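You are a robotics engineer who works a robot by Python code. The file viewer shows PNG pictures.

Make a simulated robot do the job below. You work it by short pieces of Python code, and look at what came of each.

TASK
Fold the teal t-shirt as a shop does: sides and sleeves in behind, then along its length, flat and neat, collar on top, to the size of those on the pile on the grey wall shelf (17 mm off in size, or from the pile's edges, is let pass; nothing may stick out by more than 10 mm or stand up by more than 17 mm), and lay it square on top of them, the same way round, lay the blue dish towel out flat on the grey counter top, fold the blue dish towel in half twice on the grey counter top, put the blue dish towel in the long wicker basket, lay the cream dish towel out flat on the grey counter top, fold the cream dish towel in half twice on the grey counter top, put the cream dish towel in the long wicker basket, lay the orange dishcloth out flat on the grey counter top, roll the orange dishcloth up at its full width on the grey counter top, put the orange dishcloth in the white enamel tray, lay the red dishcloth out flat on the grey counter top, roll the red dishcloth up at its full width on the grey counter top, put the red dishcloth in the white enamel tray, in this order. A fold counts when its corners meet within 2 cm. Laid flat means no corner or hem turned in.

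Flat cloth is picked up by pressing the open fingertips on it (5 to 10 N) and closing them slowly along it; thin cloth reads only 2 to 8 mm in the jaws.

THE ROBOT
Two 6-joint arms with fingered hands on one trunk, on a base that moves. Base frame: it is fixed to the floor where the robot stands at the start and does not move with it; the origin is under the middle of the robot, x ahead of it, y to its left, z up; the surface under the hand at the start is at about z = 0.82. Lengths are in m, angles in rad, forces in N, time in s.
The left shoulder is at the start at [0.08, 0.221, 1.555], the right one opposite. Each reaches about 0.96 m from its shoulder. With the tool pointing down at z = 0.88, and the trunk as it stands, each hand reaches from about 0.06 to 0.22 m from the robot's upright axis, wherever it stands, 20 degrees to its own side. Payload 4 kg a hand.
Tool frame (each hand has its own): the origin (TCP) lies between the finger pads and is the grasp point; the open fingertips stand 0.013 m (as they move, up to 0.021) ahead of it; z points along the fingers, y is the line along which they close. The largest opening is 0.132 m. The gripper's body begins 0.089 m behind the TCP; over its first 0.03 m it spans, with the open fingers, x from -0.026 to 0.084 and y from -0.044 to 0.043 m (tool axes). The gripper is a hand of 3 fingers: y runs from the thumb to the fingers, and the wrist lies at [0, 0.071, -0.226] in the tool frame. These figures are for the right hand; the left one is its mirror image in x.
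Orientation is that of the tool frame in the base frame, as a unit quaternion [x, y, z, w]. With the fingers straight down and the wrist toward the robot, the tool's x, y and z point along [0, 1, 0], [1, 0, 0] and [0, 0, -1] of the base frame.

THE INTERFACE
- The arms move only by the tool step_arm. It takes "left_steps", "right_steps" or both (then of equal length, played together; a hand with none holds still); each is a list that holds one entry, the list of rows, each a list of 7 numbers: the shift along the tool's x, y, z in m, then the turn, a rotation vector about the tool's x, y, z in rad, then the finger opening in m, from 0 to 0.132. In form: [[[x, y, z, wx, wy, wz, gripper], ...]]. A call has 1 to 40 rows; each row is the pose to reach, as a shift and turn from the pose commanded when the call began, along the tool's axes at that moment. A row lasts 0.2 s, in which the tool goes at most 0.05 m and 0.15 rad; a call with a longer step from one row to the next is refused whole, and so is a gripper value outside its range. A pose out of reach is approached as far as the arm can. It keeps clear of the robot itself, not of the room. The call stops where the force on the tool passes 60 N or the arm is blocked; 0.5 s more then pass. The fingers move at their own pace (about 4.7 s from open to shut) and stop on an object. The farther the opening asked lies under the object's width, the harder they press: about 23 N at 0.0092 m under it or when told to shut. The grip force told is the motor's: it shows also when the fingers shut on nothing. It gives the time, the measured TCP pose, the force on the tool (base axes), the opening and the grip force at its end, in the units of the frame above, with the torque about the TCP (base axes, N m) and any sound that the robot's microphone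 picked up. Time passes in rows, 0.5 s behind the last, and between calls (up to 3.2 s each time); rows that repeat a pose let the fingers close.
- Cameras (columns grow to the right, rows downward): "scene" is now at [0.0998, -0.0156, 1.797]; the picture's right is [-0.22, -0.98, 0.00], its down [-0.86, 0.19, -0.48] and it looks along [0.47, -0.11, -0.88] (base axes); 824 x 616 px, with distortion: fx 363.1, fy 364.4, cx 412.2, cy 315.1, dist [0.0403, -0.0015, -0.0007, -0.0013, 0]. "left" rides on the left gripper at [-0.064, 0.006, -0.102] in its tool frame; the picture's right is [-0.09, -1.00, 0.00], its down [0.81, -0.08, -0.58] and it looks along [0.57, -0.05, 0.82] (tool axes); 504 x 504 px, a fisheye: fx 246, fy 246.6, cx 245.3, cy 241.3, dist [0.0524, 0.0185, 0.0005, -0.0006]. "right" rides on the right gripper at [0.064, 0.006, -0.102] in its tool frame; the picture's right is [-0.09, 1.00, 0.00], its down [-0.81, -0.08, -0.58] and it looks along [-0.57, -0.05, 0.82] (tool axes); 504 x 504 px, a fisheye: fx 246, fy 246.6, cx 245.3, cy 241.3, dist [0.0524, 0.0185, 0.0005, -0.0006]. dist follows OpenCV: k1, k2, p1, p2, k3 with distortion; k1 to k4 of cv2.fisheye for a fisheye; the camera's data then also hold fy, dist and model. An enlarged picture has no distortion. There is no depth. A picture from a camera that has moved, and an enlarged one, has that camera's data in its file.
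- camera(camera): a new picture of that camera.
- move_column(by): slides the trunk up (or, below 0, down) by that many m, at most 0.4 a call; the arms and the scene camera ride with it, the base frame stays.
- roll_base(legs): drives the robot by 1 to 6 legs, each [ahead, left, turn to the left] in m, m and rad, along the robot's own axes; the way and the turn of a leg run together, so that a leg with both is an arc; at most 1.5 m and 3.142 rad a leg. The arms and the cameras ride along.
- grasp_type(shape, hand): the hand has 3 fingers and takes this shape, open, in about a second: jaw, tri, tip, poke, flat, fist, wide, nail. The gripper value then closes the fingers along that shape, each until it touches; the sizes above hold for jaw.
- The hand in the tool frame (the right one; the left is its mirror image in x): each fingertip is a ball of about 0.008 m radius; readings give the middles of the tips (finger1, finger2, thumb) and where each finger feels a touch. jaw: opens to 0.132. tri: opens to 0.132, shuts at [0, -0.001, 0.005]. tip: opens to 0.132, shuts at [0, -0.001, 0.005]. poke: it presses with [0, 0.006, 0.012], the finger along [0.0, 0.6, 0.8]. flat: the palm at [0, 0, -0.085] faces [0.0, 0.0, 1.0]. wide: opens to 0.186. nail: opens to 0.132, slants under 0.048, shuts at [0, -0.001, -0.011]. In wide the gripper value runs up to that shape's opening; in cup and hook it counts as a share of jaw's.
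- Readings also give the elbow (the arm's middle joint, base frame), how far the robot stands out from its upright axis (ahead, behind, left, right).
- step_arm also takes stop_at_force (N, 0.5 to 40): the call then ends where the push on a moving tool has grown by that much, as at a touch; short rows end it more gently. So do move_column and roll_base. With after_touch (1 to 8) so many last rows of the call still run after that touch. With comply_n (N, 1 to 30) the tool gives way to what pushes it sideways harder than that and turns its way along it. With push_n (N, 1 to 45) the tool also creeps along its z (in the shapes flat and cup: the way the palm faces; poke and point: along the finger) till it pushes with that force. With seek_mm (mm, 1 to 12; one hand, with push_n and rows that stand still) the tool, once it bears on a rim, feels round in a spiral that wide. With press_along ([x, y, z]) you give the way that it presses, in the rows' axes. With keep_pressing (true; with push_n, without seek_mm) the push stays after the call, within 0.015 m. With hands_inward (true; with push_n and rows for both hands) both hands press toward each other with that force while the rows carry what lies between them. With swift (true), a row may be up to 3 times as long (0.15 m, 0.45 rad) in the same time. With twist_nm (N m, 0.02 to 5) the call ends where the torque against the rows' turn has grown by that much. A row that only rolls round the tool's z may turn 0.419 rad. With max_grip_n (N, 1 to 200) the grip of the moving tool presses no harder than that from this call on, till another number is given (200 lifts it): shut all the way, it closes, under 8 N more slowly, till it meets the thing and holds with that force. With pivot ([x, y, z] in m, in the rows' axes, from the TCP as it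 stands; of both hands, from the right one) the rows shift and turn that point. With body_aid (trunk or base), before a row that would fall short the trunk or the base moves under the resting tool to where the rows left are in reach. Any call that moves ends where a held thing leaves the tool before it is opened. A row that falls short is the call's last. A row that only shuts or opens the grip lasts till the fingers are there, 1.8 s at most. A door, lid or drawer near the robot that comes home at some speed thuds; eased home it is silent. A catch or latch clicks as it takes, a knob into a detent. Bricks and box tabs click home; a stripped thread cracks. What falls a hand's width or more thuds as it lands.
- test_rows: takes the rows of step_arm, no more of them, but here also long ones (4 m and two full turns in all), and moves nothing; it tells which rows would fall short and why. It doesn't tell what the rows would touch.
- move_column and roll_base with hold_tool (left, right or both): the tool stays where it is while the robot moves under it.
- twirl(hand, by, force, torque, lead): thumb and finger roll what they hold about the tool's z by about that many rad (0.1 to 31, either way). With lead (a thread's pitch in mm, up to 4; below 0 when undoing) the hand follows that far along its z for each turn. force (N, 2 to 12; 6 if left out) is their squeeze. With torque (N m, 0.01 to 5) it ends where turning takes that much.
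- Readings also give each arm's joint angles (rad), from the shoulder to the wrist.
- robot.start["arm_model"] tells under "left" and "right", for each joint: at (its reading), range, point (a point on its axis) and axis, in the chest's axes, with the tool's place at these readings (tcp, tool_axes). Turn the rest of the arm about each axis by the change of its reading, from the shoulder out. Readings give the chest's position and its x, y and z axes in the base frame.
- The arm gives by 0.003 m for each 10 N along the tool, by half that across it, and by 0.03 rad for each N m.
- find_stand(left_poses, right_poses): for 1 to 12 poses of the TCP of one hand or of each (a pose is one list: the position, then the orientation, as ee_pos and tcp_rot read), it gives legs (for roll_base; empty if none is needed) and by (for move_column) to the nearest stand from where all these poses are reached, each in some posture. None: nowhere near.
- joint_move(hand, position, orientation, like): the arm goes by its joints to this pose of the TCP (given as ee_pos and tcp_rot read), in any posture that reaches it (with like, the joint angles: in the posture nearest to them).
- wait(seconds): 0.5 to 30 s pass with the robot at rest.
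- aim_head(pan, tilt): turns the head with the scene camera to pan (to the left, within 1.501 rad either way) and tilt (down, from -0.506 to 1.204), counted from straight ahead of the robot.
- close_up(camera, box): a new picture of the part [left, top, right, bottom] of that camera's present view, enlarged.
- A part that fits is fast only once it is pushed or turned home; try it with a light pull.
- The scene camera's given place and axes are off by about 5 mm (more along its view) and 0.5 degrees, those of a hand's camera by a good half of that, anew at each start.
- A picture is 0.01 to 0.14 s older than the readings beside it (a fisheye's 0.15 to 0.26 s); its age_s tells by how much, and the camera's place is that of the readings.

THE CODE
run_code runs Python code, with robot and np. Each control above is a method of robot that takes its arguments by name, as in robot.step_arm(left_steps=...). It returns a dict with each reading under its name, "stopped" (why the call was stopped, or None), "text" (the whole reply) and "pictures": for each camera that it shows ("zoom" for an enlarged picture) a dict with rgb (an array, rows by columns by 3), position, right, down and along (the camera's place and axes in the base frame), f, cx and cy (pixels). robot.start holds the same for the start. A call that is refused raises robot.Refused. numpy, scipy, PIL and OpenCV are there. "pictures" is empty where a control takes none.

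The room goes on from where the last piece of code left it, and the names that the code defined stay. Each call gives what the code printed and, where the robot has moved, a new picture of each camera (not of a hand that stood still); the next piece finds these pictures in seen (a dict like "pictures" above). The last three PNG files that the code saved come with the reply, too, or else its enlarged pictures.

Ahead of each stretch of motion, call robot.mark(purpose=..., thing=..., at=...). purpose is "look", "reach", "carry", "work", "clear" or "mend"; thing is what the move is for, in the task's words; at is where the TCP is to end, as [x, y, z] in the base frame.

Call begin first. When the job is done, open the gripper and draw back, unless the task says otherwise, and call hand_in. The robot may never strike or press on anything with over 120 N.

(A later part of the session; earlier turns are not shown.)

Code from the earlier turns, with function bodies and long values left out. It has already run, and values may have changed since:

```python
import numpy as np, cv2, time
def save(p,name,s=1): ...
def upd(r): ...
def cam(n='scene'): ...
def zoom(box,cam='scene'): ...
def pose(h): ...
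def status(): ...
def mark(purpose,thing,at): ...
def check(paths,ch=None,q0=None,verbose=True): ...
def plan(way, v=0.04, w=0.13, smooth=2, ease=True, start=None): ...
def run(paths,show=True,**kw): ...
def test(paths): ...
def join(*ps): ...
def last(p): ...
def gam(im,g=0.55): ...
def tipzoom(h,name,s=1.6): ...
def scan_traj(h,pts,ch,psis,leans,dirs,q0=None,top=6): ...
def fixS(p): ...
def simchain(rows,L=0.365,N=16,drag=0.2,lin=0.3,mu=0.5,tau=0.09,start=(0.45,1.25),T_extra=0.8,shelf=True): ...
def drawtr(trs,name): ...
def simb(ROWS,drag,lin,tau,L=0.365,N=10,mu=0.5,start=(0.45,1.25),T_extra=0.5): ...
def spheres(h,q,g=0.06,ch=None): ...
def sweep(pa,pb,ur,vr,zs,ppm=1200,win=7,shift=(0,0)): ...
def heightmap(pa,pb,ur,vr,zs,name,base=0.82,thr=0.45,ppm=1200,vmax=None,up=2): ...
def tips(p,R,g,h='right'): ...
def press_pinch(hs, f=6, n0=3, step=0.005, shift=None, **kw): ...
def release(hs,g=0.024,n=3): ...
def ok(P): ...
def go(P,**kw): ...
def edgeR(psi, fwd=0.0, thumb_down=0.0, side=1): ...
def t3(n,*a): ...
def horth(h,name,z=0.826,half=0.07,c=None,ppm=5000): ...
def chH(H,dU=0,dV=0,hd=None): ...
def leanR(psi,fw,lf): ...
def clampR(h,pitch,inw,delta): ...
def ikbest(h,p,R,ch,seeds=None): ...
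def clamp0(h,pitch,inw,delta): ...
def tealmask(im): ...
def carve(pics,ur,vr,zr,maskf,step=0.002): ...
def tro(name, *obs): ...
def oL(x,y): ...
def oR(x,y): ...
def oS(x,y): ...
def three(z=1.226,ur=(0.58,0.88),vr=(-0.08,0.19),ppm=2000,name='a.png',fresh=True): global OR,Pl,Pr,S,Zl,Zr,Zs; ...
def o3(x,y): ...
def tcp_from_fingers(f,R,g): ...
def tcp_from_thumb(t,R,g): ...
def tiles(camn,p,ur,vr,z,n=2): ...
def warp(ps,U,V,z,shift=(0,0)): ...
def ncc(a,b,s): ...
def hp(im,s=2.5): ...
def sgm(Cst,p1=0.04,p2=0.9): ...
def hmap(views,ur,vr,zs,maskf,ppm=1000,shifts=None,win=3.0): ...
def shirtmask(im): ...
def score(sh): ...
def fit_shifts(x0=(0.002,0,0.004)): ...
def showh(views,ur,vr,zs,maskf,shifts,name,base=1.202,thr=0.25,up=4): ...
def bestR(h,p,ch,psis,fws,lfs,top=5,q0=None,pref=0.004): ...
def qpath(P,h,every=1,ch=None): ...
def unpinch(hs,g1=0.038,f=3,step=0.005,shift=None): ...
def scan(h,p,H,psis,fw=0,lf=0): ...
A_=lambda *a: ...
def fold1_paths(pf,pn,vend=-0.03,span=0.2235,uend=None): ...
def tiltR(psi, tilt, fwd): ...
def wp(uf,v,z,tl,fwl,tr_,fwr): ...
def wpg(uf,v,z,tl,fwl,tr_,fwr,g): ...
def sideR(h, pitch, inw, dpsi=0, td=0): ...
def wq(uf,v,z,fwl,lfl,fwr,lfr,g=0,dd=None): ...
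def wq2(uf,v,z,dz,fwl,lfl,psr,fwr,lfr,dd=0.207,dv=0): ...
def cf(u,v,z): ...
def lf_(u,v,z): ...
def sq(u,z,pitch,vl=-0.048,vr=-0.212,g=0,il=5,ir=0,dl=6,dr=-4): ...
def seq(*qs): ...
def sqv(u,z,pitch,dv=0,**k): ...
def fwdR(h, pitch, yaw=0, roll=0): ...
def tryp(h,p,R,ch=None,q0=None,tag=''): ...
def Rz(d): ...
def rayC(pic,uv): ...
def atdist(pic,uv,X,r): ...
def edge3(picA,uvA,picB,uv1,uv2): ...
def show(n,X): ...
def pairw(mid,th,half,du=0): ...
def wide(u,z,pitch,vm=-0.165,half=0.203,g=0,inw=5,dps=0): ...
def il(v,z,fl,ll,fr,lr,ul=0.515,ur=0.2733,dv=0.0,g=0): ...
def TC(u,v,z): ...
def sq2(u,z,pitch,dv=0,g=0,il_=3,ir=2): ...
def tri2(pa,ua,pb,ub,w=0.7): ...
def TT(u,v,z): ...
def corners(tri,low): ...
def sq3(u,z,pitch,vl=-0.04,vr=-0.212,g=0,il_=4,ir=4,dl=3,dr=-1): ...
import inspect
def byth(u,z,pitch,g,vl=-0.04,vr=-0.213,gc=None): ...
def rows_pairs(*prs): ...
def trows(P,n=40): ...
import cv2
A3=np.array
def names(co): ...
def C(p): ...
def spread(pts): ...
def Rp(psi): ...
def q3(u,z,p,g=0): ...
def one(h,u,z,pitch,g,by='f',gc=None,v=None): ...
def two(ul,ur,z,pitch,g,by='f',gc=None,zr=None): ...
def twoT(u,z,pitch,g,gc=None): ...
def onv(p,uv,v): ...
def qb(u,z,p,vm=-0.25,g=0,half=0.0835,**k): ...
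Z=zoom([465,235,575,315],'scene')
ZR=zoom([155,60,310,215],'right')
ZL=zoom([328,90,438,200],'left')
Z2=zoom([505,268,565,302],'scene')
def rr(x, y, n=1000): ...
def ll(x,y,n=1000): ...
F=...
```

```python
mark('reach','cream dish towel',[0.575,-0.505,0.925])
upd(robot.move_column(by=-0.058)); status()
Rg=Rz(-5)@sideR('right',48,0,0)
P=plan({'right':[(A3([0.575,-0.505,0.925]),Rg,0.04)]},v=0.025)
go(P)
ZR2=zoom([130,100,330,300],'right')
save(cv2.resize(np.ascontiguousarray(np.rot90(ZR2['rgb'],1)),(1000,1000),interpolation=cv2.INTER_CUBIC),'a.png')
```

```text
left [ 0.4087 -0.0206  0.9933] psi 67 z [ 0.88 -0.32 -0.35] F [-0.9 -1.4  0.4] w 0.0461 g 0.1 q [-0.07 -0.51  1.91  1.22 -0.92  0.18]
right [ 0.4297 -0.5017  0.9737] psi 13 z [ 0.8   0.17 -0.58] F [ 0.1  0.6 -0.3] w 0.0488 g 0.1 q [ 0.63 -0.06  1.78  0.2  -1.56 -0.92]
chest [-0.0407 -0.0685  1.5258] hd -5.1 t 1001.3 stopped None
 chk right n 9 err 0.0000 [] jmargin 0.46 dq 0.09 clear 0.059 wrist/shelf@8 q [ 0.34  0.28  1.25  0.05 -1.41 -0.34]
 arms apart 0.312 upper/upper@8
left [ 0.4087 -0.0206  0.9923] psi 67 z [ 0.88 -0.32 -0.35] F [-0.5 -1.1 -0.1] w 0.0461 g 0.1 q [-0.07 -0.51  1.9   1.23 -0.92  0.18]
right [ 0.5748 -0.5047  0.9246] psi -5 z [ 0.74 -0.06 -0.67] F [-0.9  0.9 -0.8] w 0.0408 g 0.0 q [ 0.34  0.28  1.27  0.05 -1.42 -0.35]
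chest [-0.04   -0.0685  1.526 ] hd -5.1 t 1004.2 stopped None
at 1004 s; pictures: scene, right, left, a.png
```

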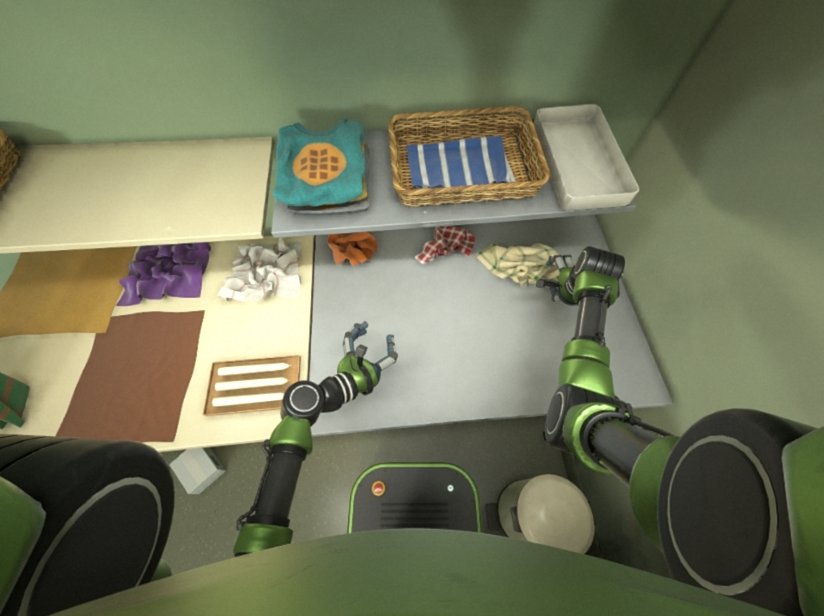

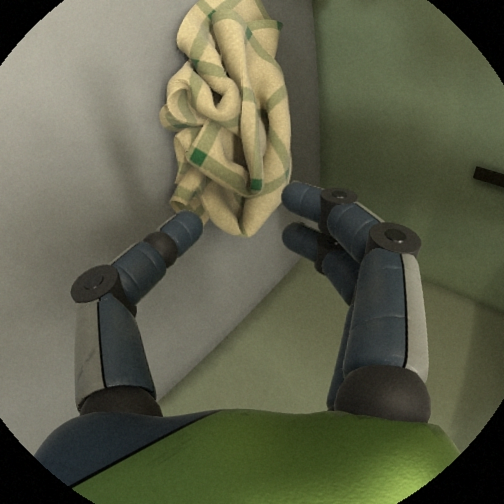

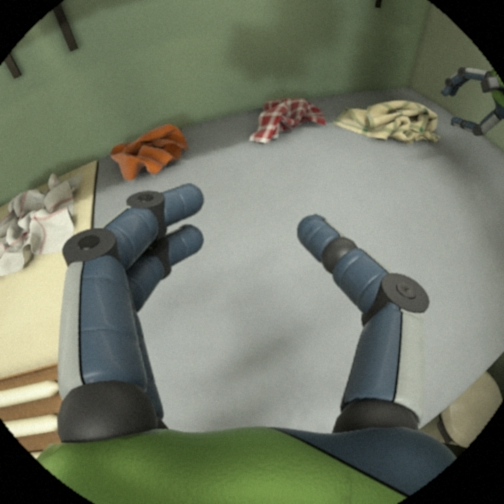

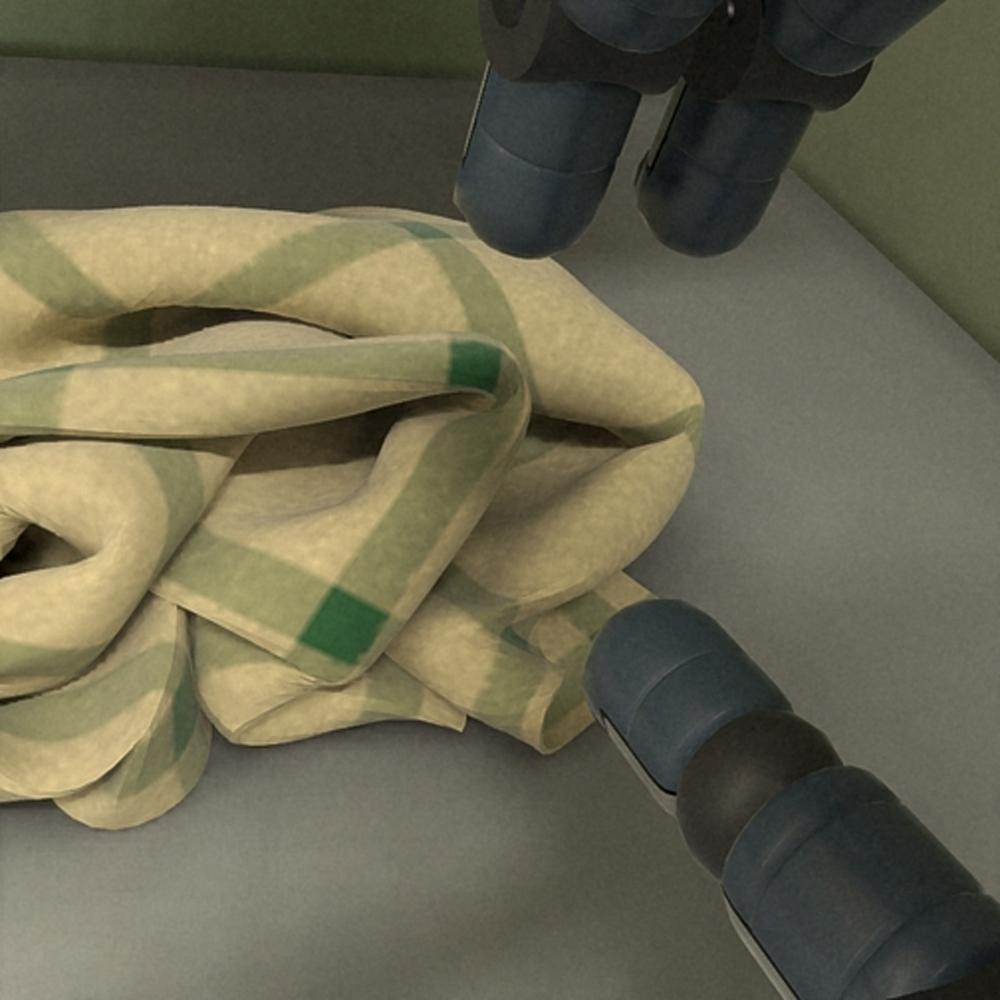

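```python
F={'green':((677,584),(345,625)),'green2':((789,441),(476,364)),'tip4':((745,672),(465,729)),'under':((603,641),(238,742)),'leftedge':((578,548),(152,590)),'curl':((800,702),(550,751)),'cross_back':((803,361),(425,230)),'gapL':((676,468),(252,437)),'stripeTop':((530,420),(65,370))}
for k,(a,b) in F.items(): print(k,tri2(ZR,rr(*a),ZR2,rr(*b)))
```

```text
green (array([ 0.6156, -0.4929,  0.8396]), np.float64(0.0007557447606602903))
green2 (array([ 0.64  , -0.5224,  0.873 ]), np.float64(0.0018754509896637779))
tip4 (array([ 0.5987, -0.5118,  0.8207]), np.float64(0.00046741184546633923))
under (array([ 0.609 , -0.4743,  0.8248]), np.float64(0.00012982490300849083))
leftedge (array([ 0.6371, -0.4677,  0.8345]), np.float64(0.0005601580836342783))
curl (array([ 0.5902, -0.5267,  0.8162]), np.float64(0.0005578619387708437))
cross_back (array([ 0.6864, -0.5327,  0.8711]), np.float64(0.0013741049439036808))
gapL (array([ 0.6683, -0.4949,  0.8391]), np.float64(0.003095237104956412))
stripeTop (array([ 0.6399, -0.455 ,  0.8791]), np.float64(0.006630416149569832))
at 1004 s; pictures: none, as the robot has not moved
```

```python
Rg=Rz(-5)@sideR('right',44,0,0)
P=plan({'right':[(A3([0.62,-0.508,0.895]),Rg,0.042),(A3([0.652,-0.511,0.865]),Rg,0.042)]},v=0.015)
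Pc={'right':[(A3([0.652,-0.511,0.865]),Rg,0.0)]*10}
P=join(P,Pc); check(P); trows(P)
```

```text
chk right n 19 err 0.0052 [8, 9, 10, 11, 12, 13, 14, 15, 16, 17, 18] jmargin 0.07 dq 0.31 clear 0.005 wrist/shelf@5 q [ 0.28  0.85  0.1   0.02 -0.89 -0.3 ]
 arms apart 0.312 upper/upper@12
every row is in reach
right fingertips at the last pose, as now bent (base frame): [[0.794, -0.282, 0.88], [0.799, -0.305, 0.88], [0.756, -0.302, 0.842]]
at 1004 s; pictures: scene
```

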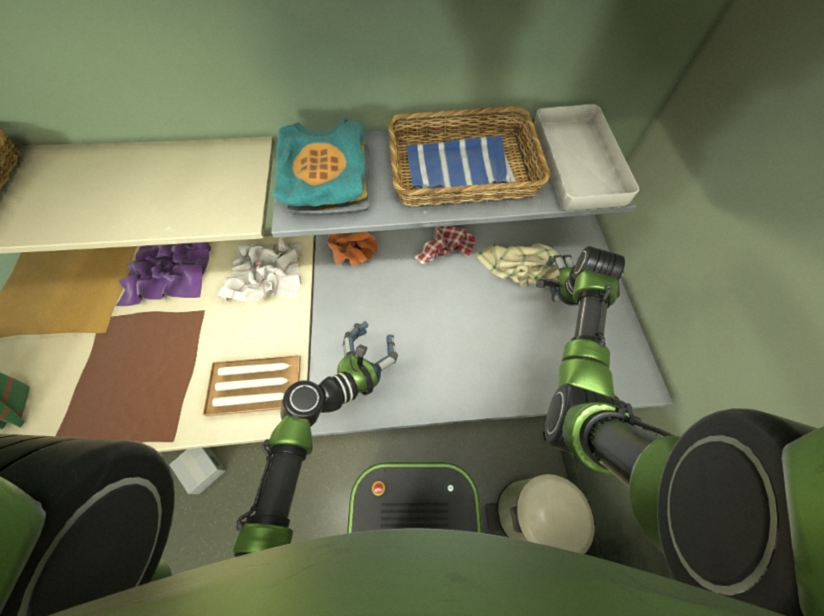

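```python
Rg=Rz(-5)@sideR('right',49,0,0)
P=plan({'right':[(A3([0.612,-0.508,0.893]),Rg,0.04),(A3([0.651,-0.511,0.867]),Rg,0.04)]},v=0.015)
Pc={'right':[(A3([0.651,-0.511,0.867]),Rg,0.0)]*9}
P=join(P,Pc)
mark('reach','cream dish towel',[0.651,-0.511,0.867])
go(P)
ZR2=zoom([150,120,350,320],'right')
save(cv2.resize(np.ascontiguousarray(np.rot90(ZR2['rgb'],1)),(800,800),interpolation=cv2.INTER_CUBIC),'a.png')
```

```text
chk right n 18 err 0.0001 [] jmargin 0.40 dq 0.15 clear 0.007 tknuckle/counter@8 q [ 0.29  0.67  0.44  0.06 -0.96 -0.32]
 arms apart 0.312 upper/upper@8
left [ 0.4087 -0.0207  0.9923] psi 67 z [ 0.88 -0.32 -0.35] F [-0.4 -1.1 -0.1] w 0.0461 g 0.1 q [-0.07 -0.51  1.9   1.23 -0.92  0.17]
right [ 0.6511 -0.5117  0.8664] psi -5 z [ 0.75 -0.06 -0.66] F [-0.8  1.4 -0.8] w 0.0 g 9.0 q [ 0.3   0.64  0.49  0.06 -0.99 -0.33]
chest [-0.0395 -0.0687  1.526 ] hd -5.1 t 1010.5 stopped None
at 1011 s; pictures: scene, right, a.png
```

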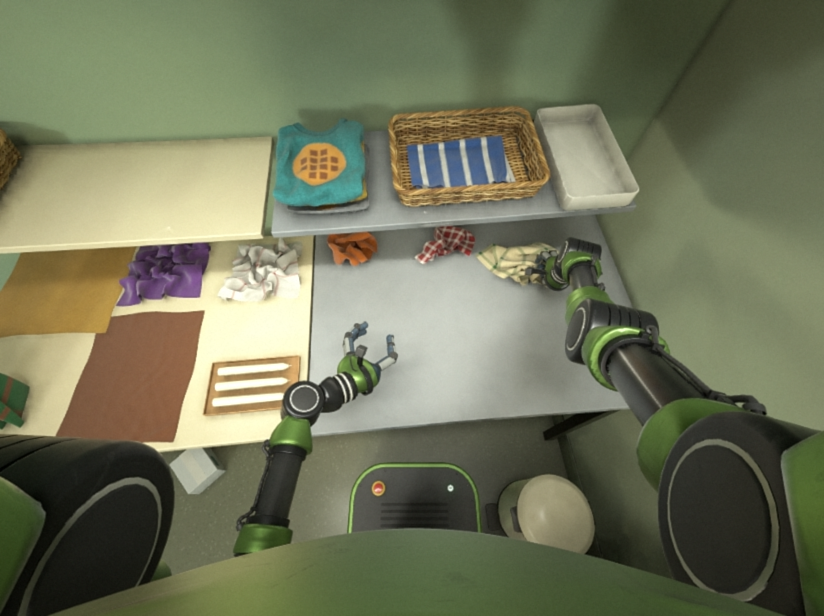

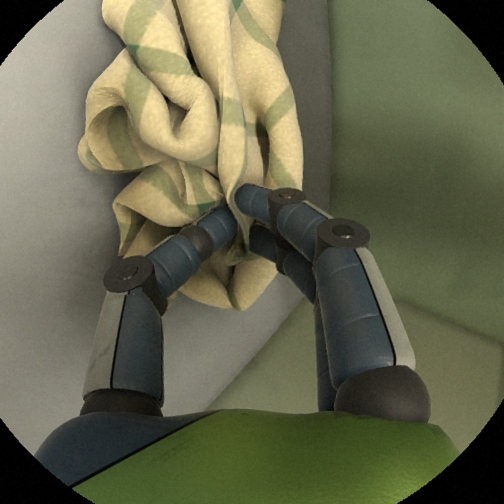

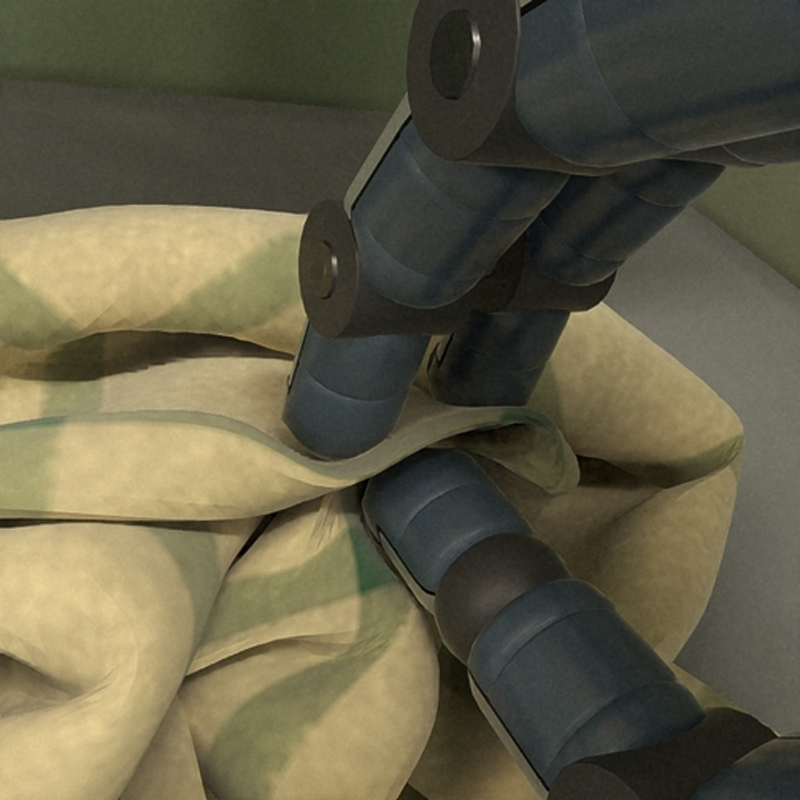

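```python
Wr=[(A3([0.60,-0.50,0.915]),Rz(-3)@sideR('right',52,0,0),0),(A3([0.49,-0.46,1.0]),Rz(3)@sideR('right',60,0,0),0),(A3([0.44,-0.39,1.15]),Rz(14)@sideR('right',78,0,0),0),(A3([0.49,-0.31,1.33]),Rz(25)@sideR('right',95,0,0),0)]
P=plan({'right':Wr},v=0.03)
mark('carry','cream dish towel',[0.49,-0.31,1.33])
go(P)
S=cam(); Z=zoom([410,120,600,330],'scene'); save(Z['rgb'],'a.png')
```

```text
chk right n 22 err 0.0001 [] jmargin 0.13 dq 0.25 clear 0.019 tknuckle/counter@0 q [ 0.31 -0.02  2.43  0.66 -1.64 -0.52]
 arms apart 0.296 tknuckle/cam@10
left [ 0.4087 -0.02    0.9928] psi 67 z [ 0.88 -0.32 -0.35] F [-0.3 -1.2  0.3] w 0.0461 g 0.0 q [-0.07 -0.51  1.9   1.23 -0.92  0.18]
right [ 0.4901 -0.3075  1.3289] psi -157 z [0.91 0.41 0.09] F [-0.6  1.   0.4] w 0.0 g 9.2 q [ 0.3  -0.03  2.44  0.65 -1.63 -0.51]
chest [-0.0408 -0.0681  1.526 ] hd -5.1 t 1015.4 stopped None
at 1016 s; pictures: scene, right, a.png
```

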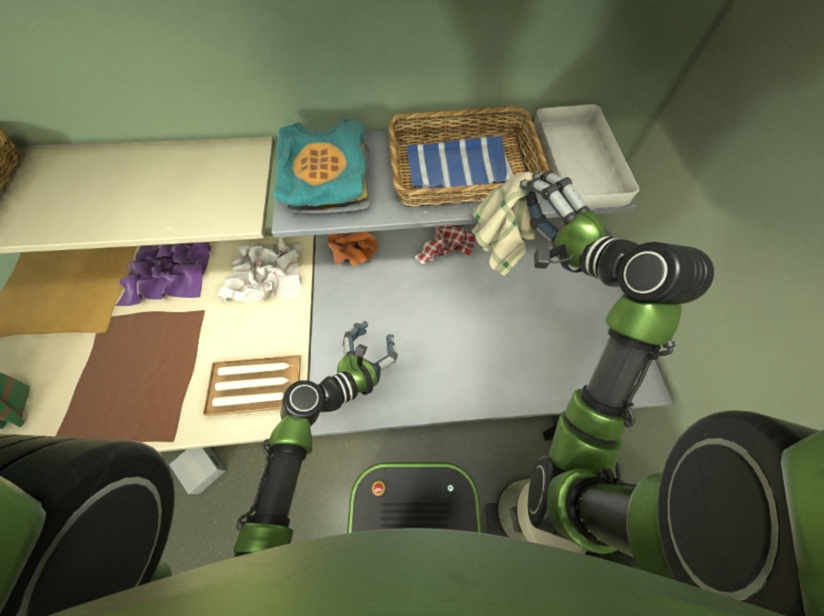

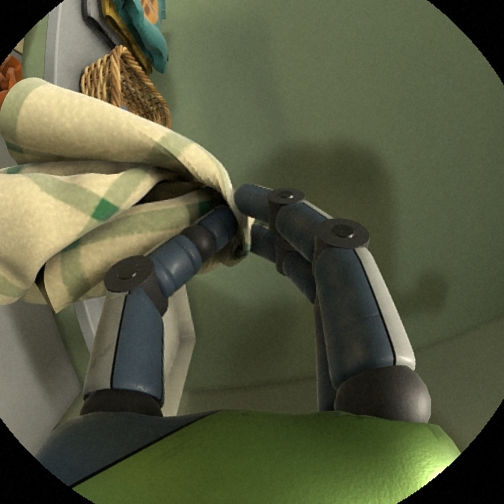

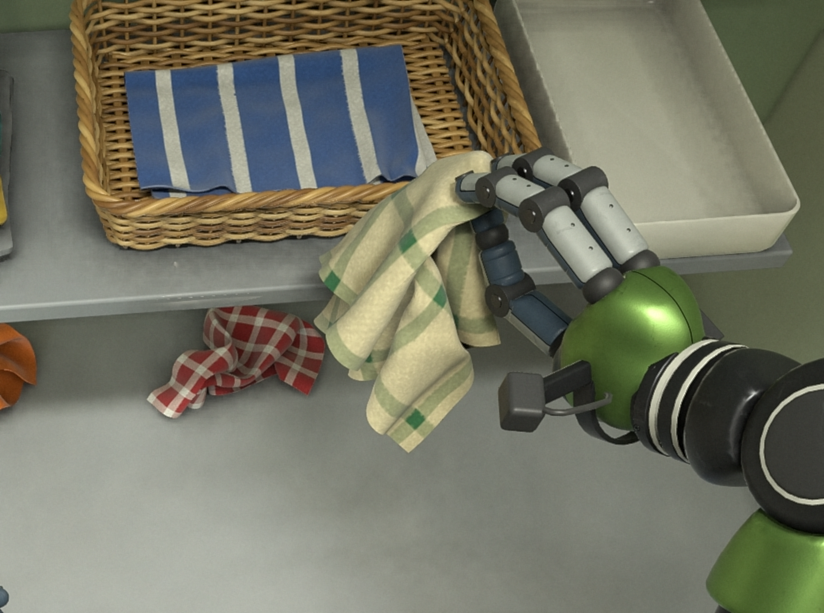

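```python
P=plan({'left':[(A3([0.39,-0.11,1.05]),fwdR('left',80,52,15),0.048)]},v=0.025)
mark('reach','cream dish towel',[0.39,-0.11,1.05])
go(P)
S=cam(); Z=zoom([455,165,555,285],'scene'); save(Z['rgb'],'a.png')
L=cam('left')
```

```text
chk left n 7 err 0.0001 [] jmargin 0.56 dq 0.11 clear 0.146 fknuckle/shelf@6 q [-0.07 -0.32  1.85  1.27 -1.45 -0.09]
 arms apart 0.273 cam/cam@6
left [ 0.3906 -0.11    1.0499] psi 36 z [ 0.61 -0.77 -0.17] F [-0.7 -2.  -0.5] w 0.0462 g 0.0 q [-0.07 -0.33  1.86  1.27 -1.44 -0.09]
right [ 0.4902 -0.3077  1.3286] psi -156 z [0.9  0.42 0.09] F [-0.8  1.4  0.7] w 0.0 g 8.6 q [ 0.3  -0.03  2.44  0.65 -1.63 -0.51]
chest [-0.0403 -0.0682  1.526 ] hd -5.1 t 1018.8 stopped None
at 1019 s; pictures: scene, left, a.png
```

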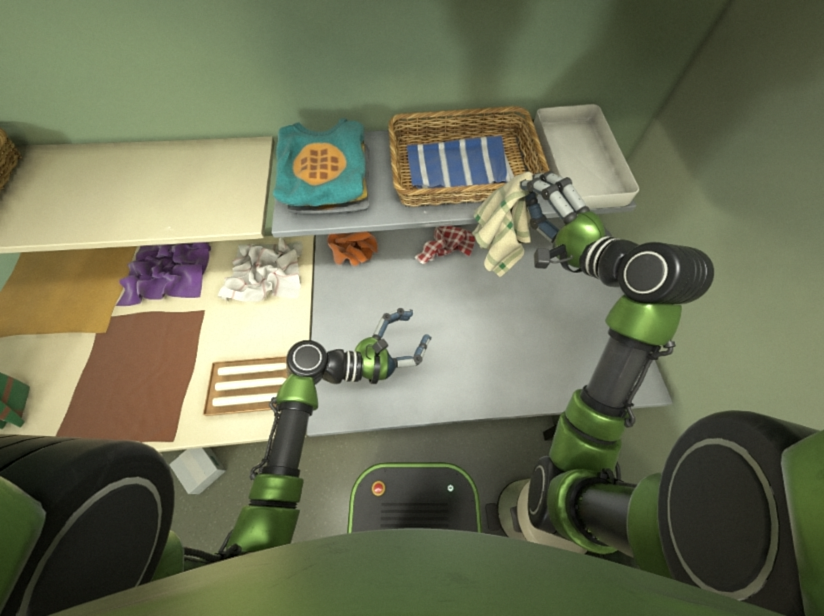

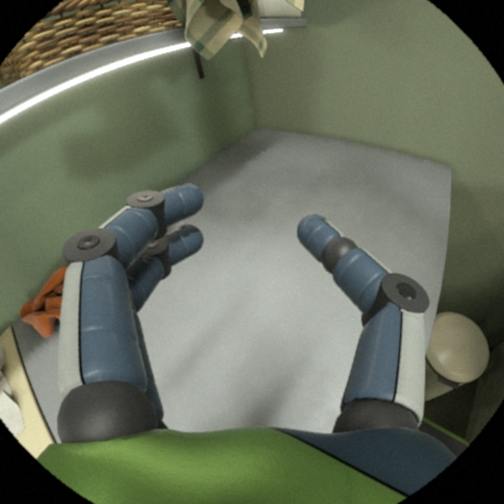

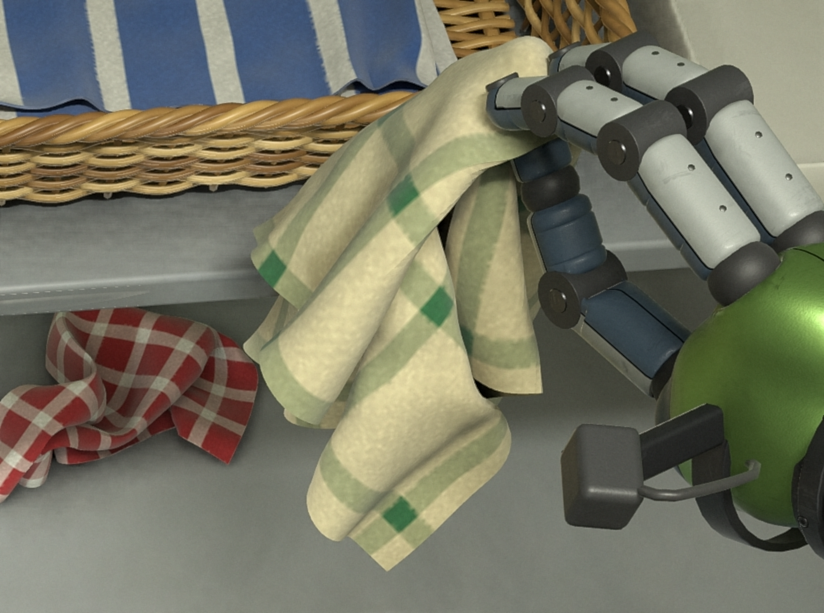

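```python
ZL=zoom([160,0,320,100],'left'); save(cv2.resize(ZL['rgb'],None,fx=2,fy=2,interpolation=cv2.INTER_CUBIC),'a.png'); print(ZL['rgb'].shape)
ZR=zoom([0,130,160,330],'right'); save(cv2.resize(np.ascontiguousarray(np.rot90(ZR['rgb'],1)),(800,800),interpolation=cv2.INTER_CUBIC),'b.png')
print(tri2(L,(264,56),Z,(387,570)))
```

```text
(504, 504, 3)
(array([ 0.484 , -0.2957,  1.1076]), np.float64(0.020929807105937497))
at 1019 s; pictures: a.png, b.png
```

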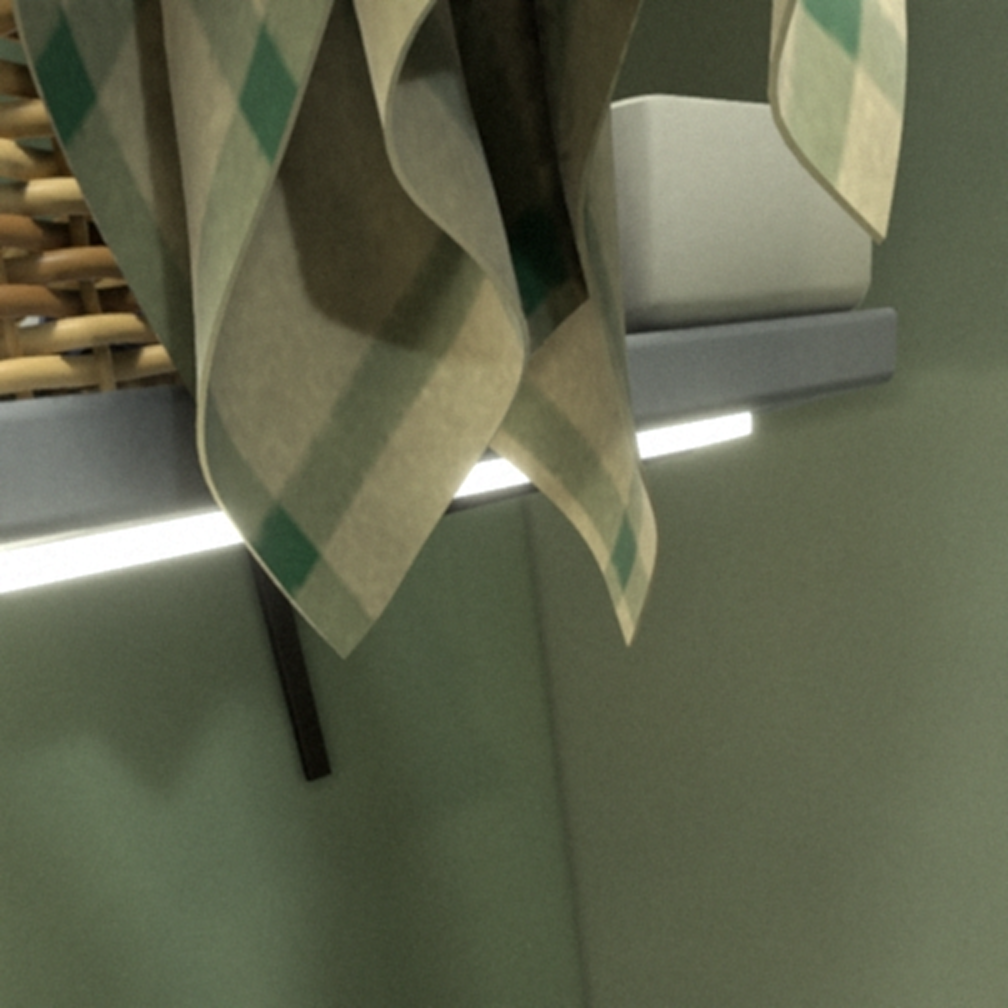

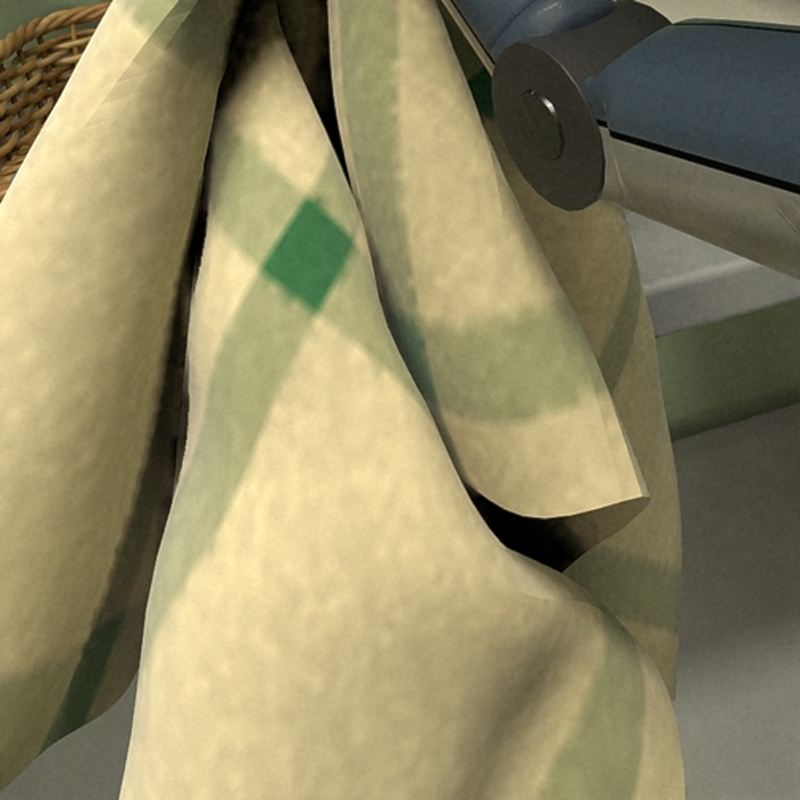

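```python
h2=lambda x,y:((x+0.5)/2-0.5,(y+0.5)/2-0.5)
K=tri2(ZL,h2(881,240),Z,(387,570)); print('tip',K)
print('green low',tri2(ZL,h2(857,60),Z,(398,532)))
print('left edge',tri2(ZL,h2(790,140),Z,(350,535)))
for uv in [(243,345),(285,415),(330,428),(262,375)]:
    print(uv,tri2(ZL,h2(345,657),Z,uv),tri2(ZL,h2(629,645),Z,uv))
print(pose('left')[0],ZL['position'])
```

```text
tip (array([ 0.4395, -0.2877,  1.15  ]), np.float64(0.004004746718970558))
green low (array([ 0.445 , -0.2897,  1.1673]), np.float64(0.004453233754923413))
left edge (array([ 0.4479, -0.2738,  1.1609]), np.float64(0.006758531386876915))
(243, 345) (array([ 0.5622, -0.2705,  1.118 ]), np.float64(0.03261065824032852)) (array([ 0.51  , -0.2776,  1.1212]), np.float64(0.0898446899392864))
(285, 415) (array([ 0.5485, -0.2703,  1.1147]), np.float64(0.001693969365169311)) (array([ 0.5041, -0.2841,  1.1154]), np.float64(0.05577119275793813))
(330, 428) (array([ 0.5528, -0.2819,  1.1125]), np.float64(0.019646666563667856)) (array([ 0.5098, -0.2997,  1.1119]), np.float64(0.04083059206866234))
(262, 375) (array([ 0.5568, -0.2709,  1.1164]), np.float64(0.01757340832399454)) (array([ 0.5079, -0.281 ,  1.1185]), np.float64(0.07507283974175237))
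[ 0.3906 -0.11    1.0499] [ 0.3271 -0.0471  1.13  ]
at 1019 s; pictures: none, as the robot has not moved
```

```python
for hd in [50,60,70]:
    for (u,v,z) in [(0.42,-0.26,1.30),(0.44,-0.28,1.26),(0.44,-0.33,1.30)]:
        tryp('right',A3([u,v,z]),Rz(hd)@sideR('right',95,0,0),tag=str(hd))
for yaw in [70,85,95]:
    for (u,v,z) in [(0.445,-0.20,1.10),(0.46,-0.26,1.08)]:
        tryp('left',A3([u,v,z]),fwdR('left',80,yaw,5),tag=str(yaw))
```

```text
50 right [ 0.42 -0.26  1.3 ] err [0.] m 0.16 [ 0.42 -0.07  0.    2.37  0.99 -1.84 -0.86]
50 right [ 0.44 -0.28  1.26] err [0.] m 0.22 [ 0.44 -0.06  0.    2.23  0.97 -1.78 -0.99]
50 right [ 0.44 -0.33  1.3 ] err [0.0001] m 0.08 [ 0.57  0.07  0.    2.21  1.06 -1.93 -0.94]
60 right [ 0.42 -0.26  1.3 ] err [0.] m 0.05 [ 0.43  0.03  0.    2.26  1.09 -1.96 -0.94]
60 right [ 0.44 -0.28  1.26] err [0.] m 0.1 [ 0.45  0.04  0.    2.11  1.05 -1.91 -1.08]
60 right [ 0.44 -0.33  1.3 ] err [0.0097] m 0.0 [ 0.56  0.17  0.    2.09  1.14 -2.01 -1.03]
70 right [ 0.42 -0.26  1.3 ] err [0.0206] m 0.0 [ 0.42  0.13  0.    2.14  1.16 -2.01 -1.03]
70 right [ 0.44 -0.28  1.26] err [0.0037] m 0.0 [ 0.44  0.14  0.    1.99  1.1  -2.01 -1.17]
70 right [ 0.44 -0.33  1.3 ] err [0.0469] m 0.0 [ 0.55  0.26  0.    1.96  1.19 -2.01 -1.12]
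70 left [ 0.445 -0.2    1.1  ] err [0.] m 0.35 [-0.2   0.04  0.    1.62  1.39 -1.66  0.12]
70 left [ 0.46 -0.26  1.08] err [0.0001] m 0.49 [-0.33  0.14  0.    1.44  1.38 -1.52  0.07]
85 left [ 0.445 -0.2    1.1  ] err [0.] m 0.08 [-0.18  0.2   0.    1.42  1.39 -1.93  0.03]
85 left [ 0.46 -0.26  1.08] err [0.] m 0.2 [-0.29  0.31  0.    1.21  1.36 -1.8  -0.05]
95 left [ 0.445 -0.2    1.1  ] err [0.0323] m 0.0 [-0.18  0.32  0.    1.25  1.35 -2.01 -0.06]
95 left [ 0.46 -0.26  1.08] err [0.0001] m 0.04 [-0.28  0.44  0.    1.01  1.31 -1.96 -0.17]
at 1019 s; pictures: none, as the robot has not moved
```

```python
P=plan({'right':[(A3([0.43,-0.285,1.275]),Rz(62)@sideR('right',95,0,0),0)],'left':[(A3([0.43,-0.105,1.07]),fwdR('left',82,74,8),0.05)]},v=0.015,w=0.07)
mark('reach','cream dish towel',[0.43,-0.105,1.07])
go(P)
S=cam(); Z=zoom([435,195,555,335],'scene'); save(Z['rgb'],'a.png')
L=cam('left'); ZL=zoom([140,40,350,250],'left'); save(cv2.resize(ZL['rgb'],None,fx=2,fy=2,interpolation=cv2.INTER_CUBIC),'b.png')
```

```text
chk right n 12 err 0.0001 [] jmargin 0.04 dq 0.06 clear 0.125 tknuckle/basket@0 q [ 0.48  0.07  2.13  1.09 -1.97 -1.06]
 chk left n 12 err 0.0001 [] jmargin 0.07 dq 0.06 clear 0.081 wrist/shelf@11 q [ 0.04  0.    1.56  1.36 -1.94 -0.1 ]
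 arms apart 0.245 tknuckle/tknuckle@11
left [ 0.4295 -0.1055  1.07  ] psi 15 z [ 0.27 -0.95 -0.14] F [-0.9 -2.9 -0.7] w 0.0486 g 0.1 q [ 0.04 -0.    1.57  1.36 -1.95 -0.11]
right [ 0.4296 -0.2855  1.2753] psi -116 z [0.47 0.88 0.08] F [2.6 1.  3.2] w 0.0 g 8.3 q [ 0.48  0.06  2.15  1.09 -1.98 -1.06]
chest [-0.0395 -0.0684  1.526 ] hd -5.1 t 1021.9 stopped None
at 1023 s; pictures: scene, right, left, a.png, b.png
```

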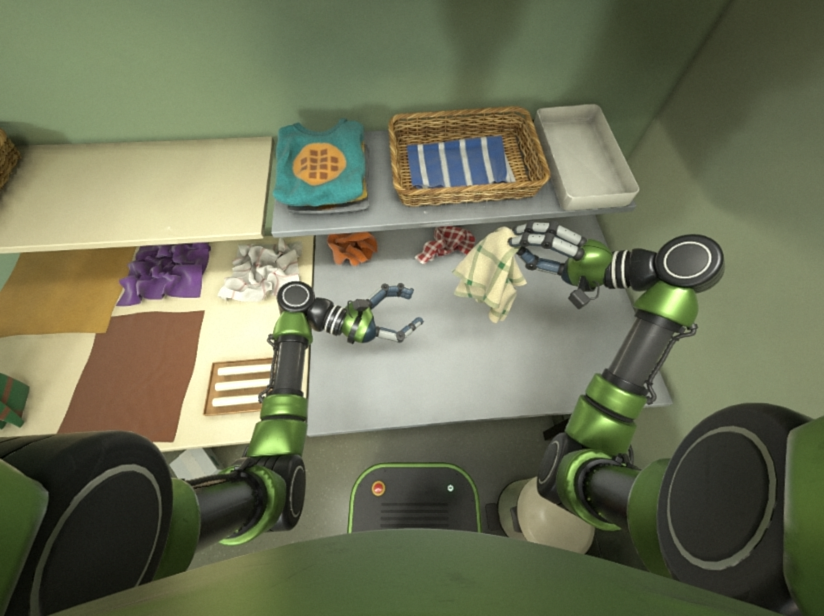

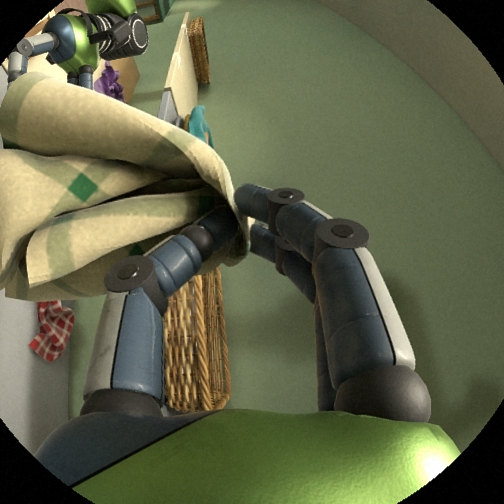

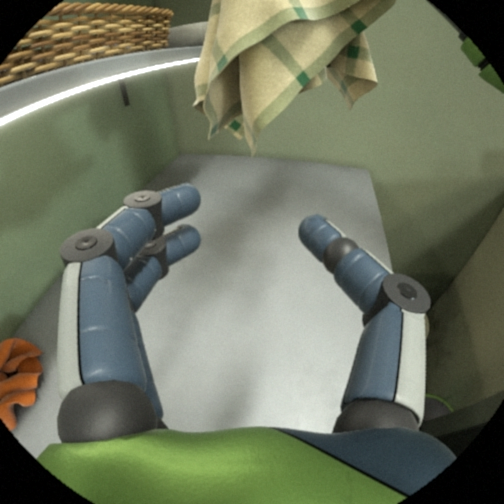

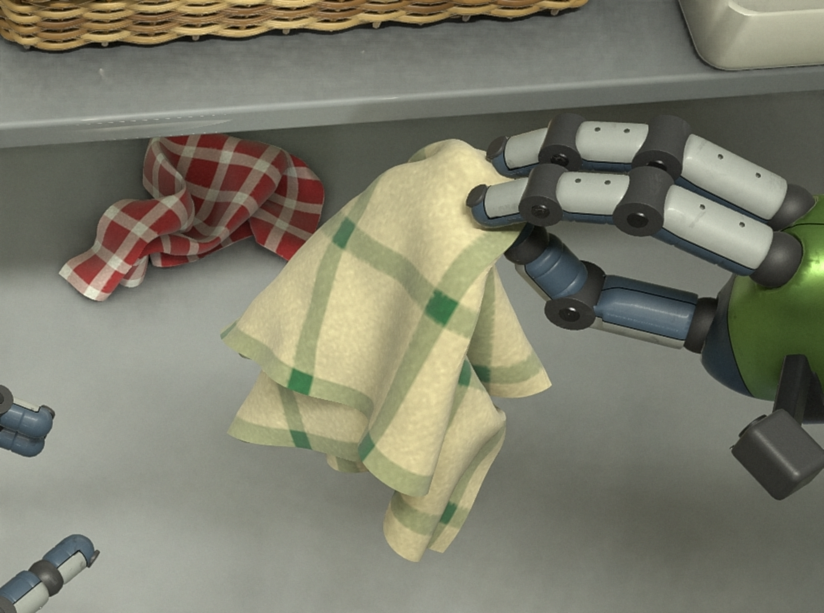

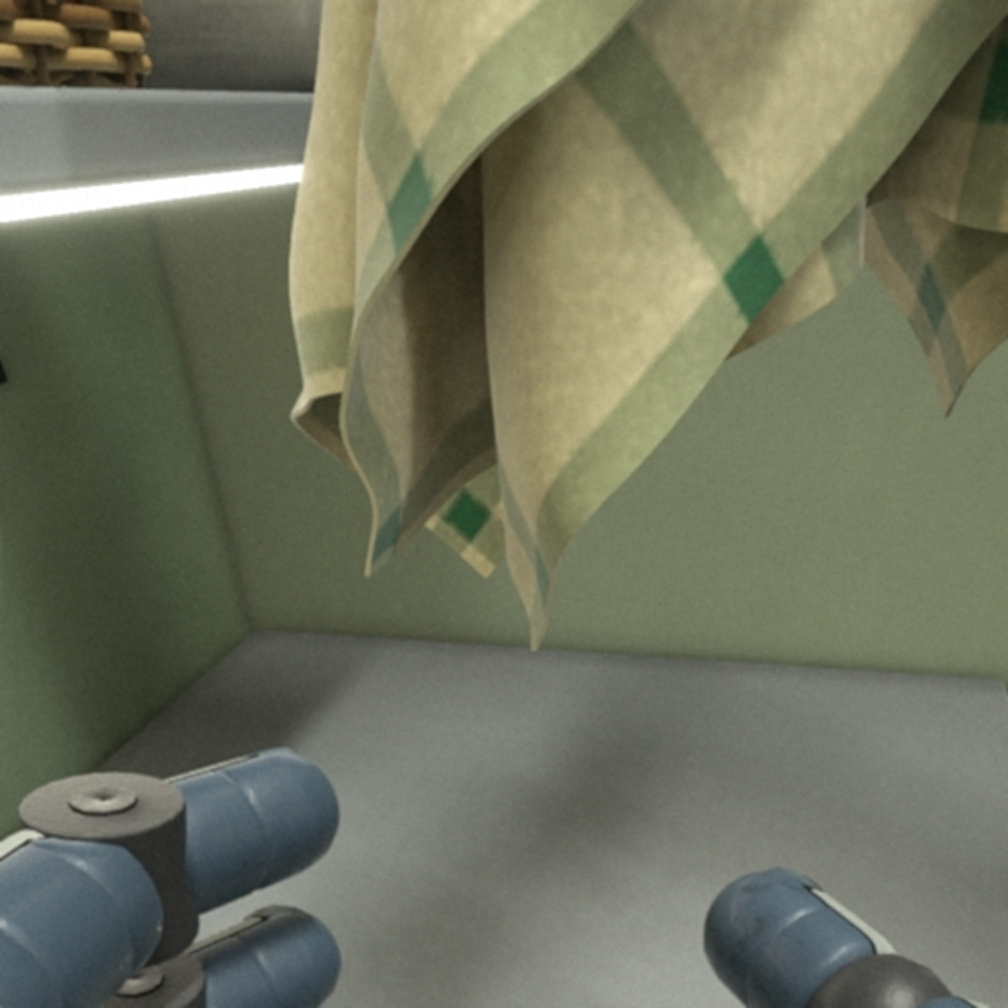

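```python
ZL2=zoom([185,85,275,165],'left'); save(cv2.resize(np.clip((ZL2['rgb']/255.)**0.75*255,0,255).astype(np.uint8),None,fx=2,fy=2,interpolation=cv2.INTER_CUBIC),'a.png')
ZL3=zoom([185,0,405,160],'left'); save(cv2.resize(np.clip((ZL3['rgb']/255.)**0.75*255,0,255).astype(np.uint8),None,fx=2,fy=2,interpolation=cv2.INTER_CUBIC),'b.png')
Z2=zoom([448,255,518,315],'scene'); save(Z2['rgb'],'c.png')
```

```text
at 1023 s; pictures: a.png, b.png, c.png
```

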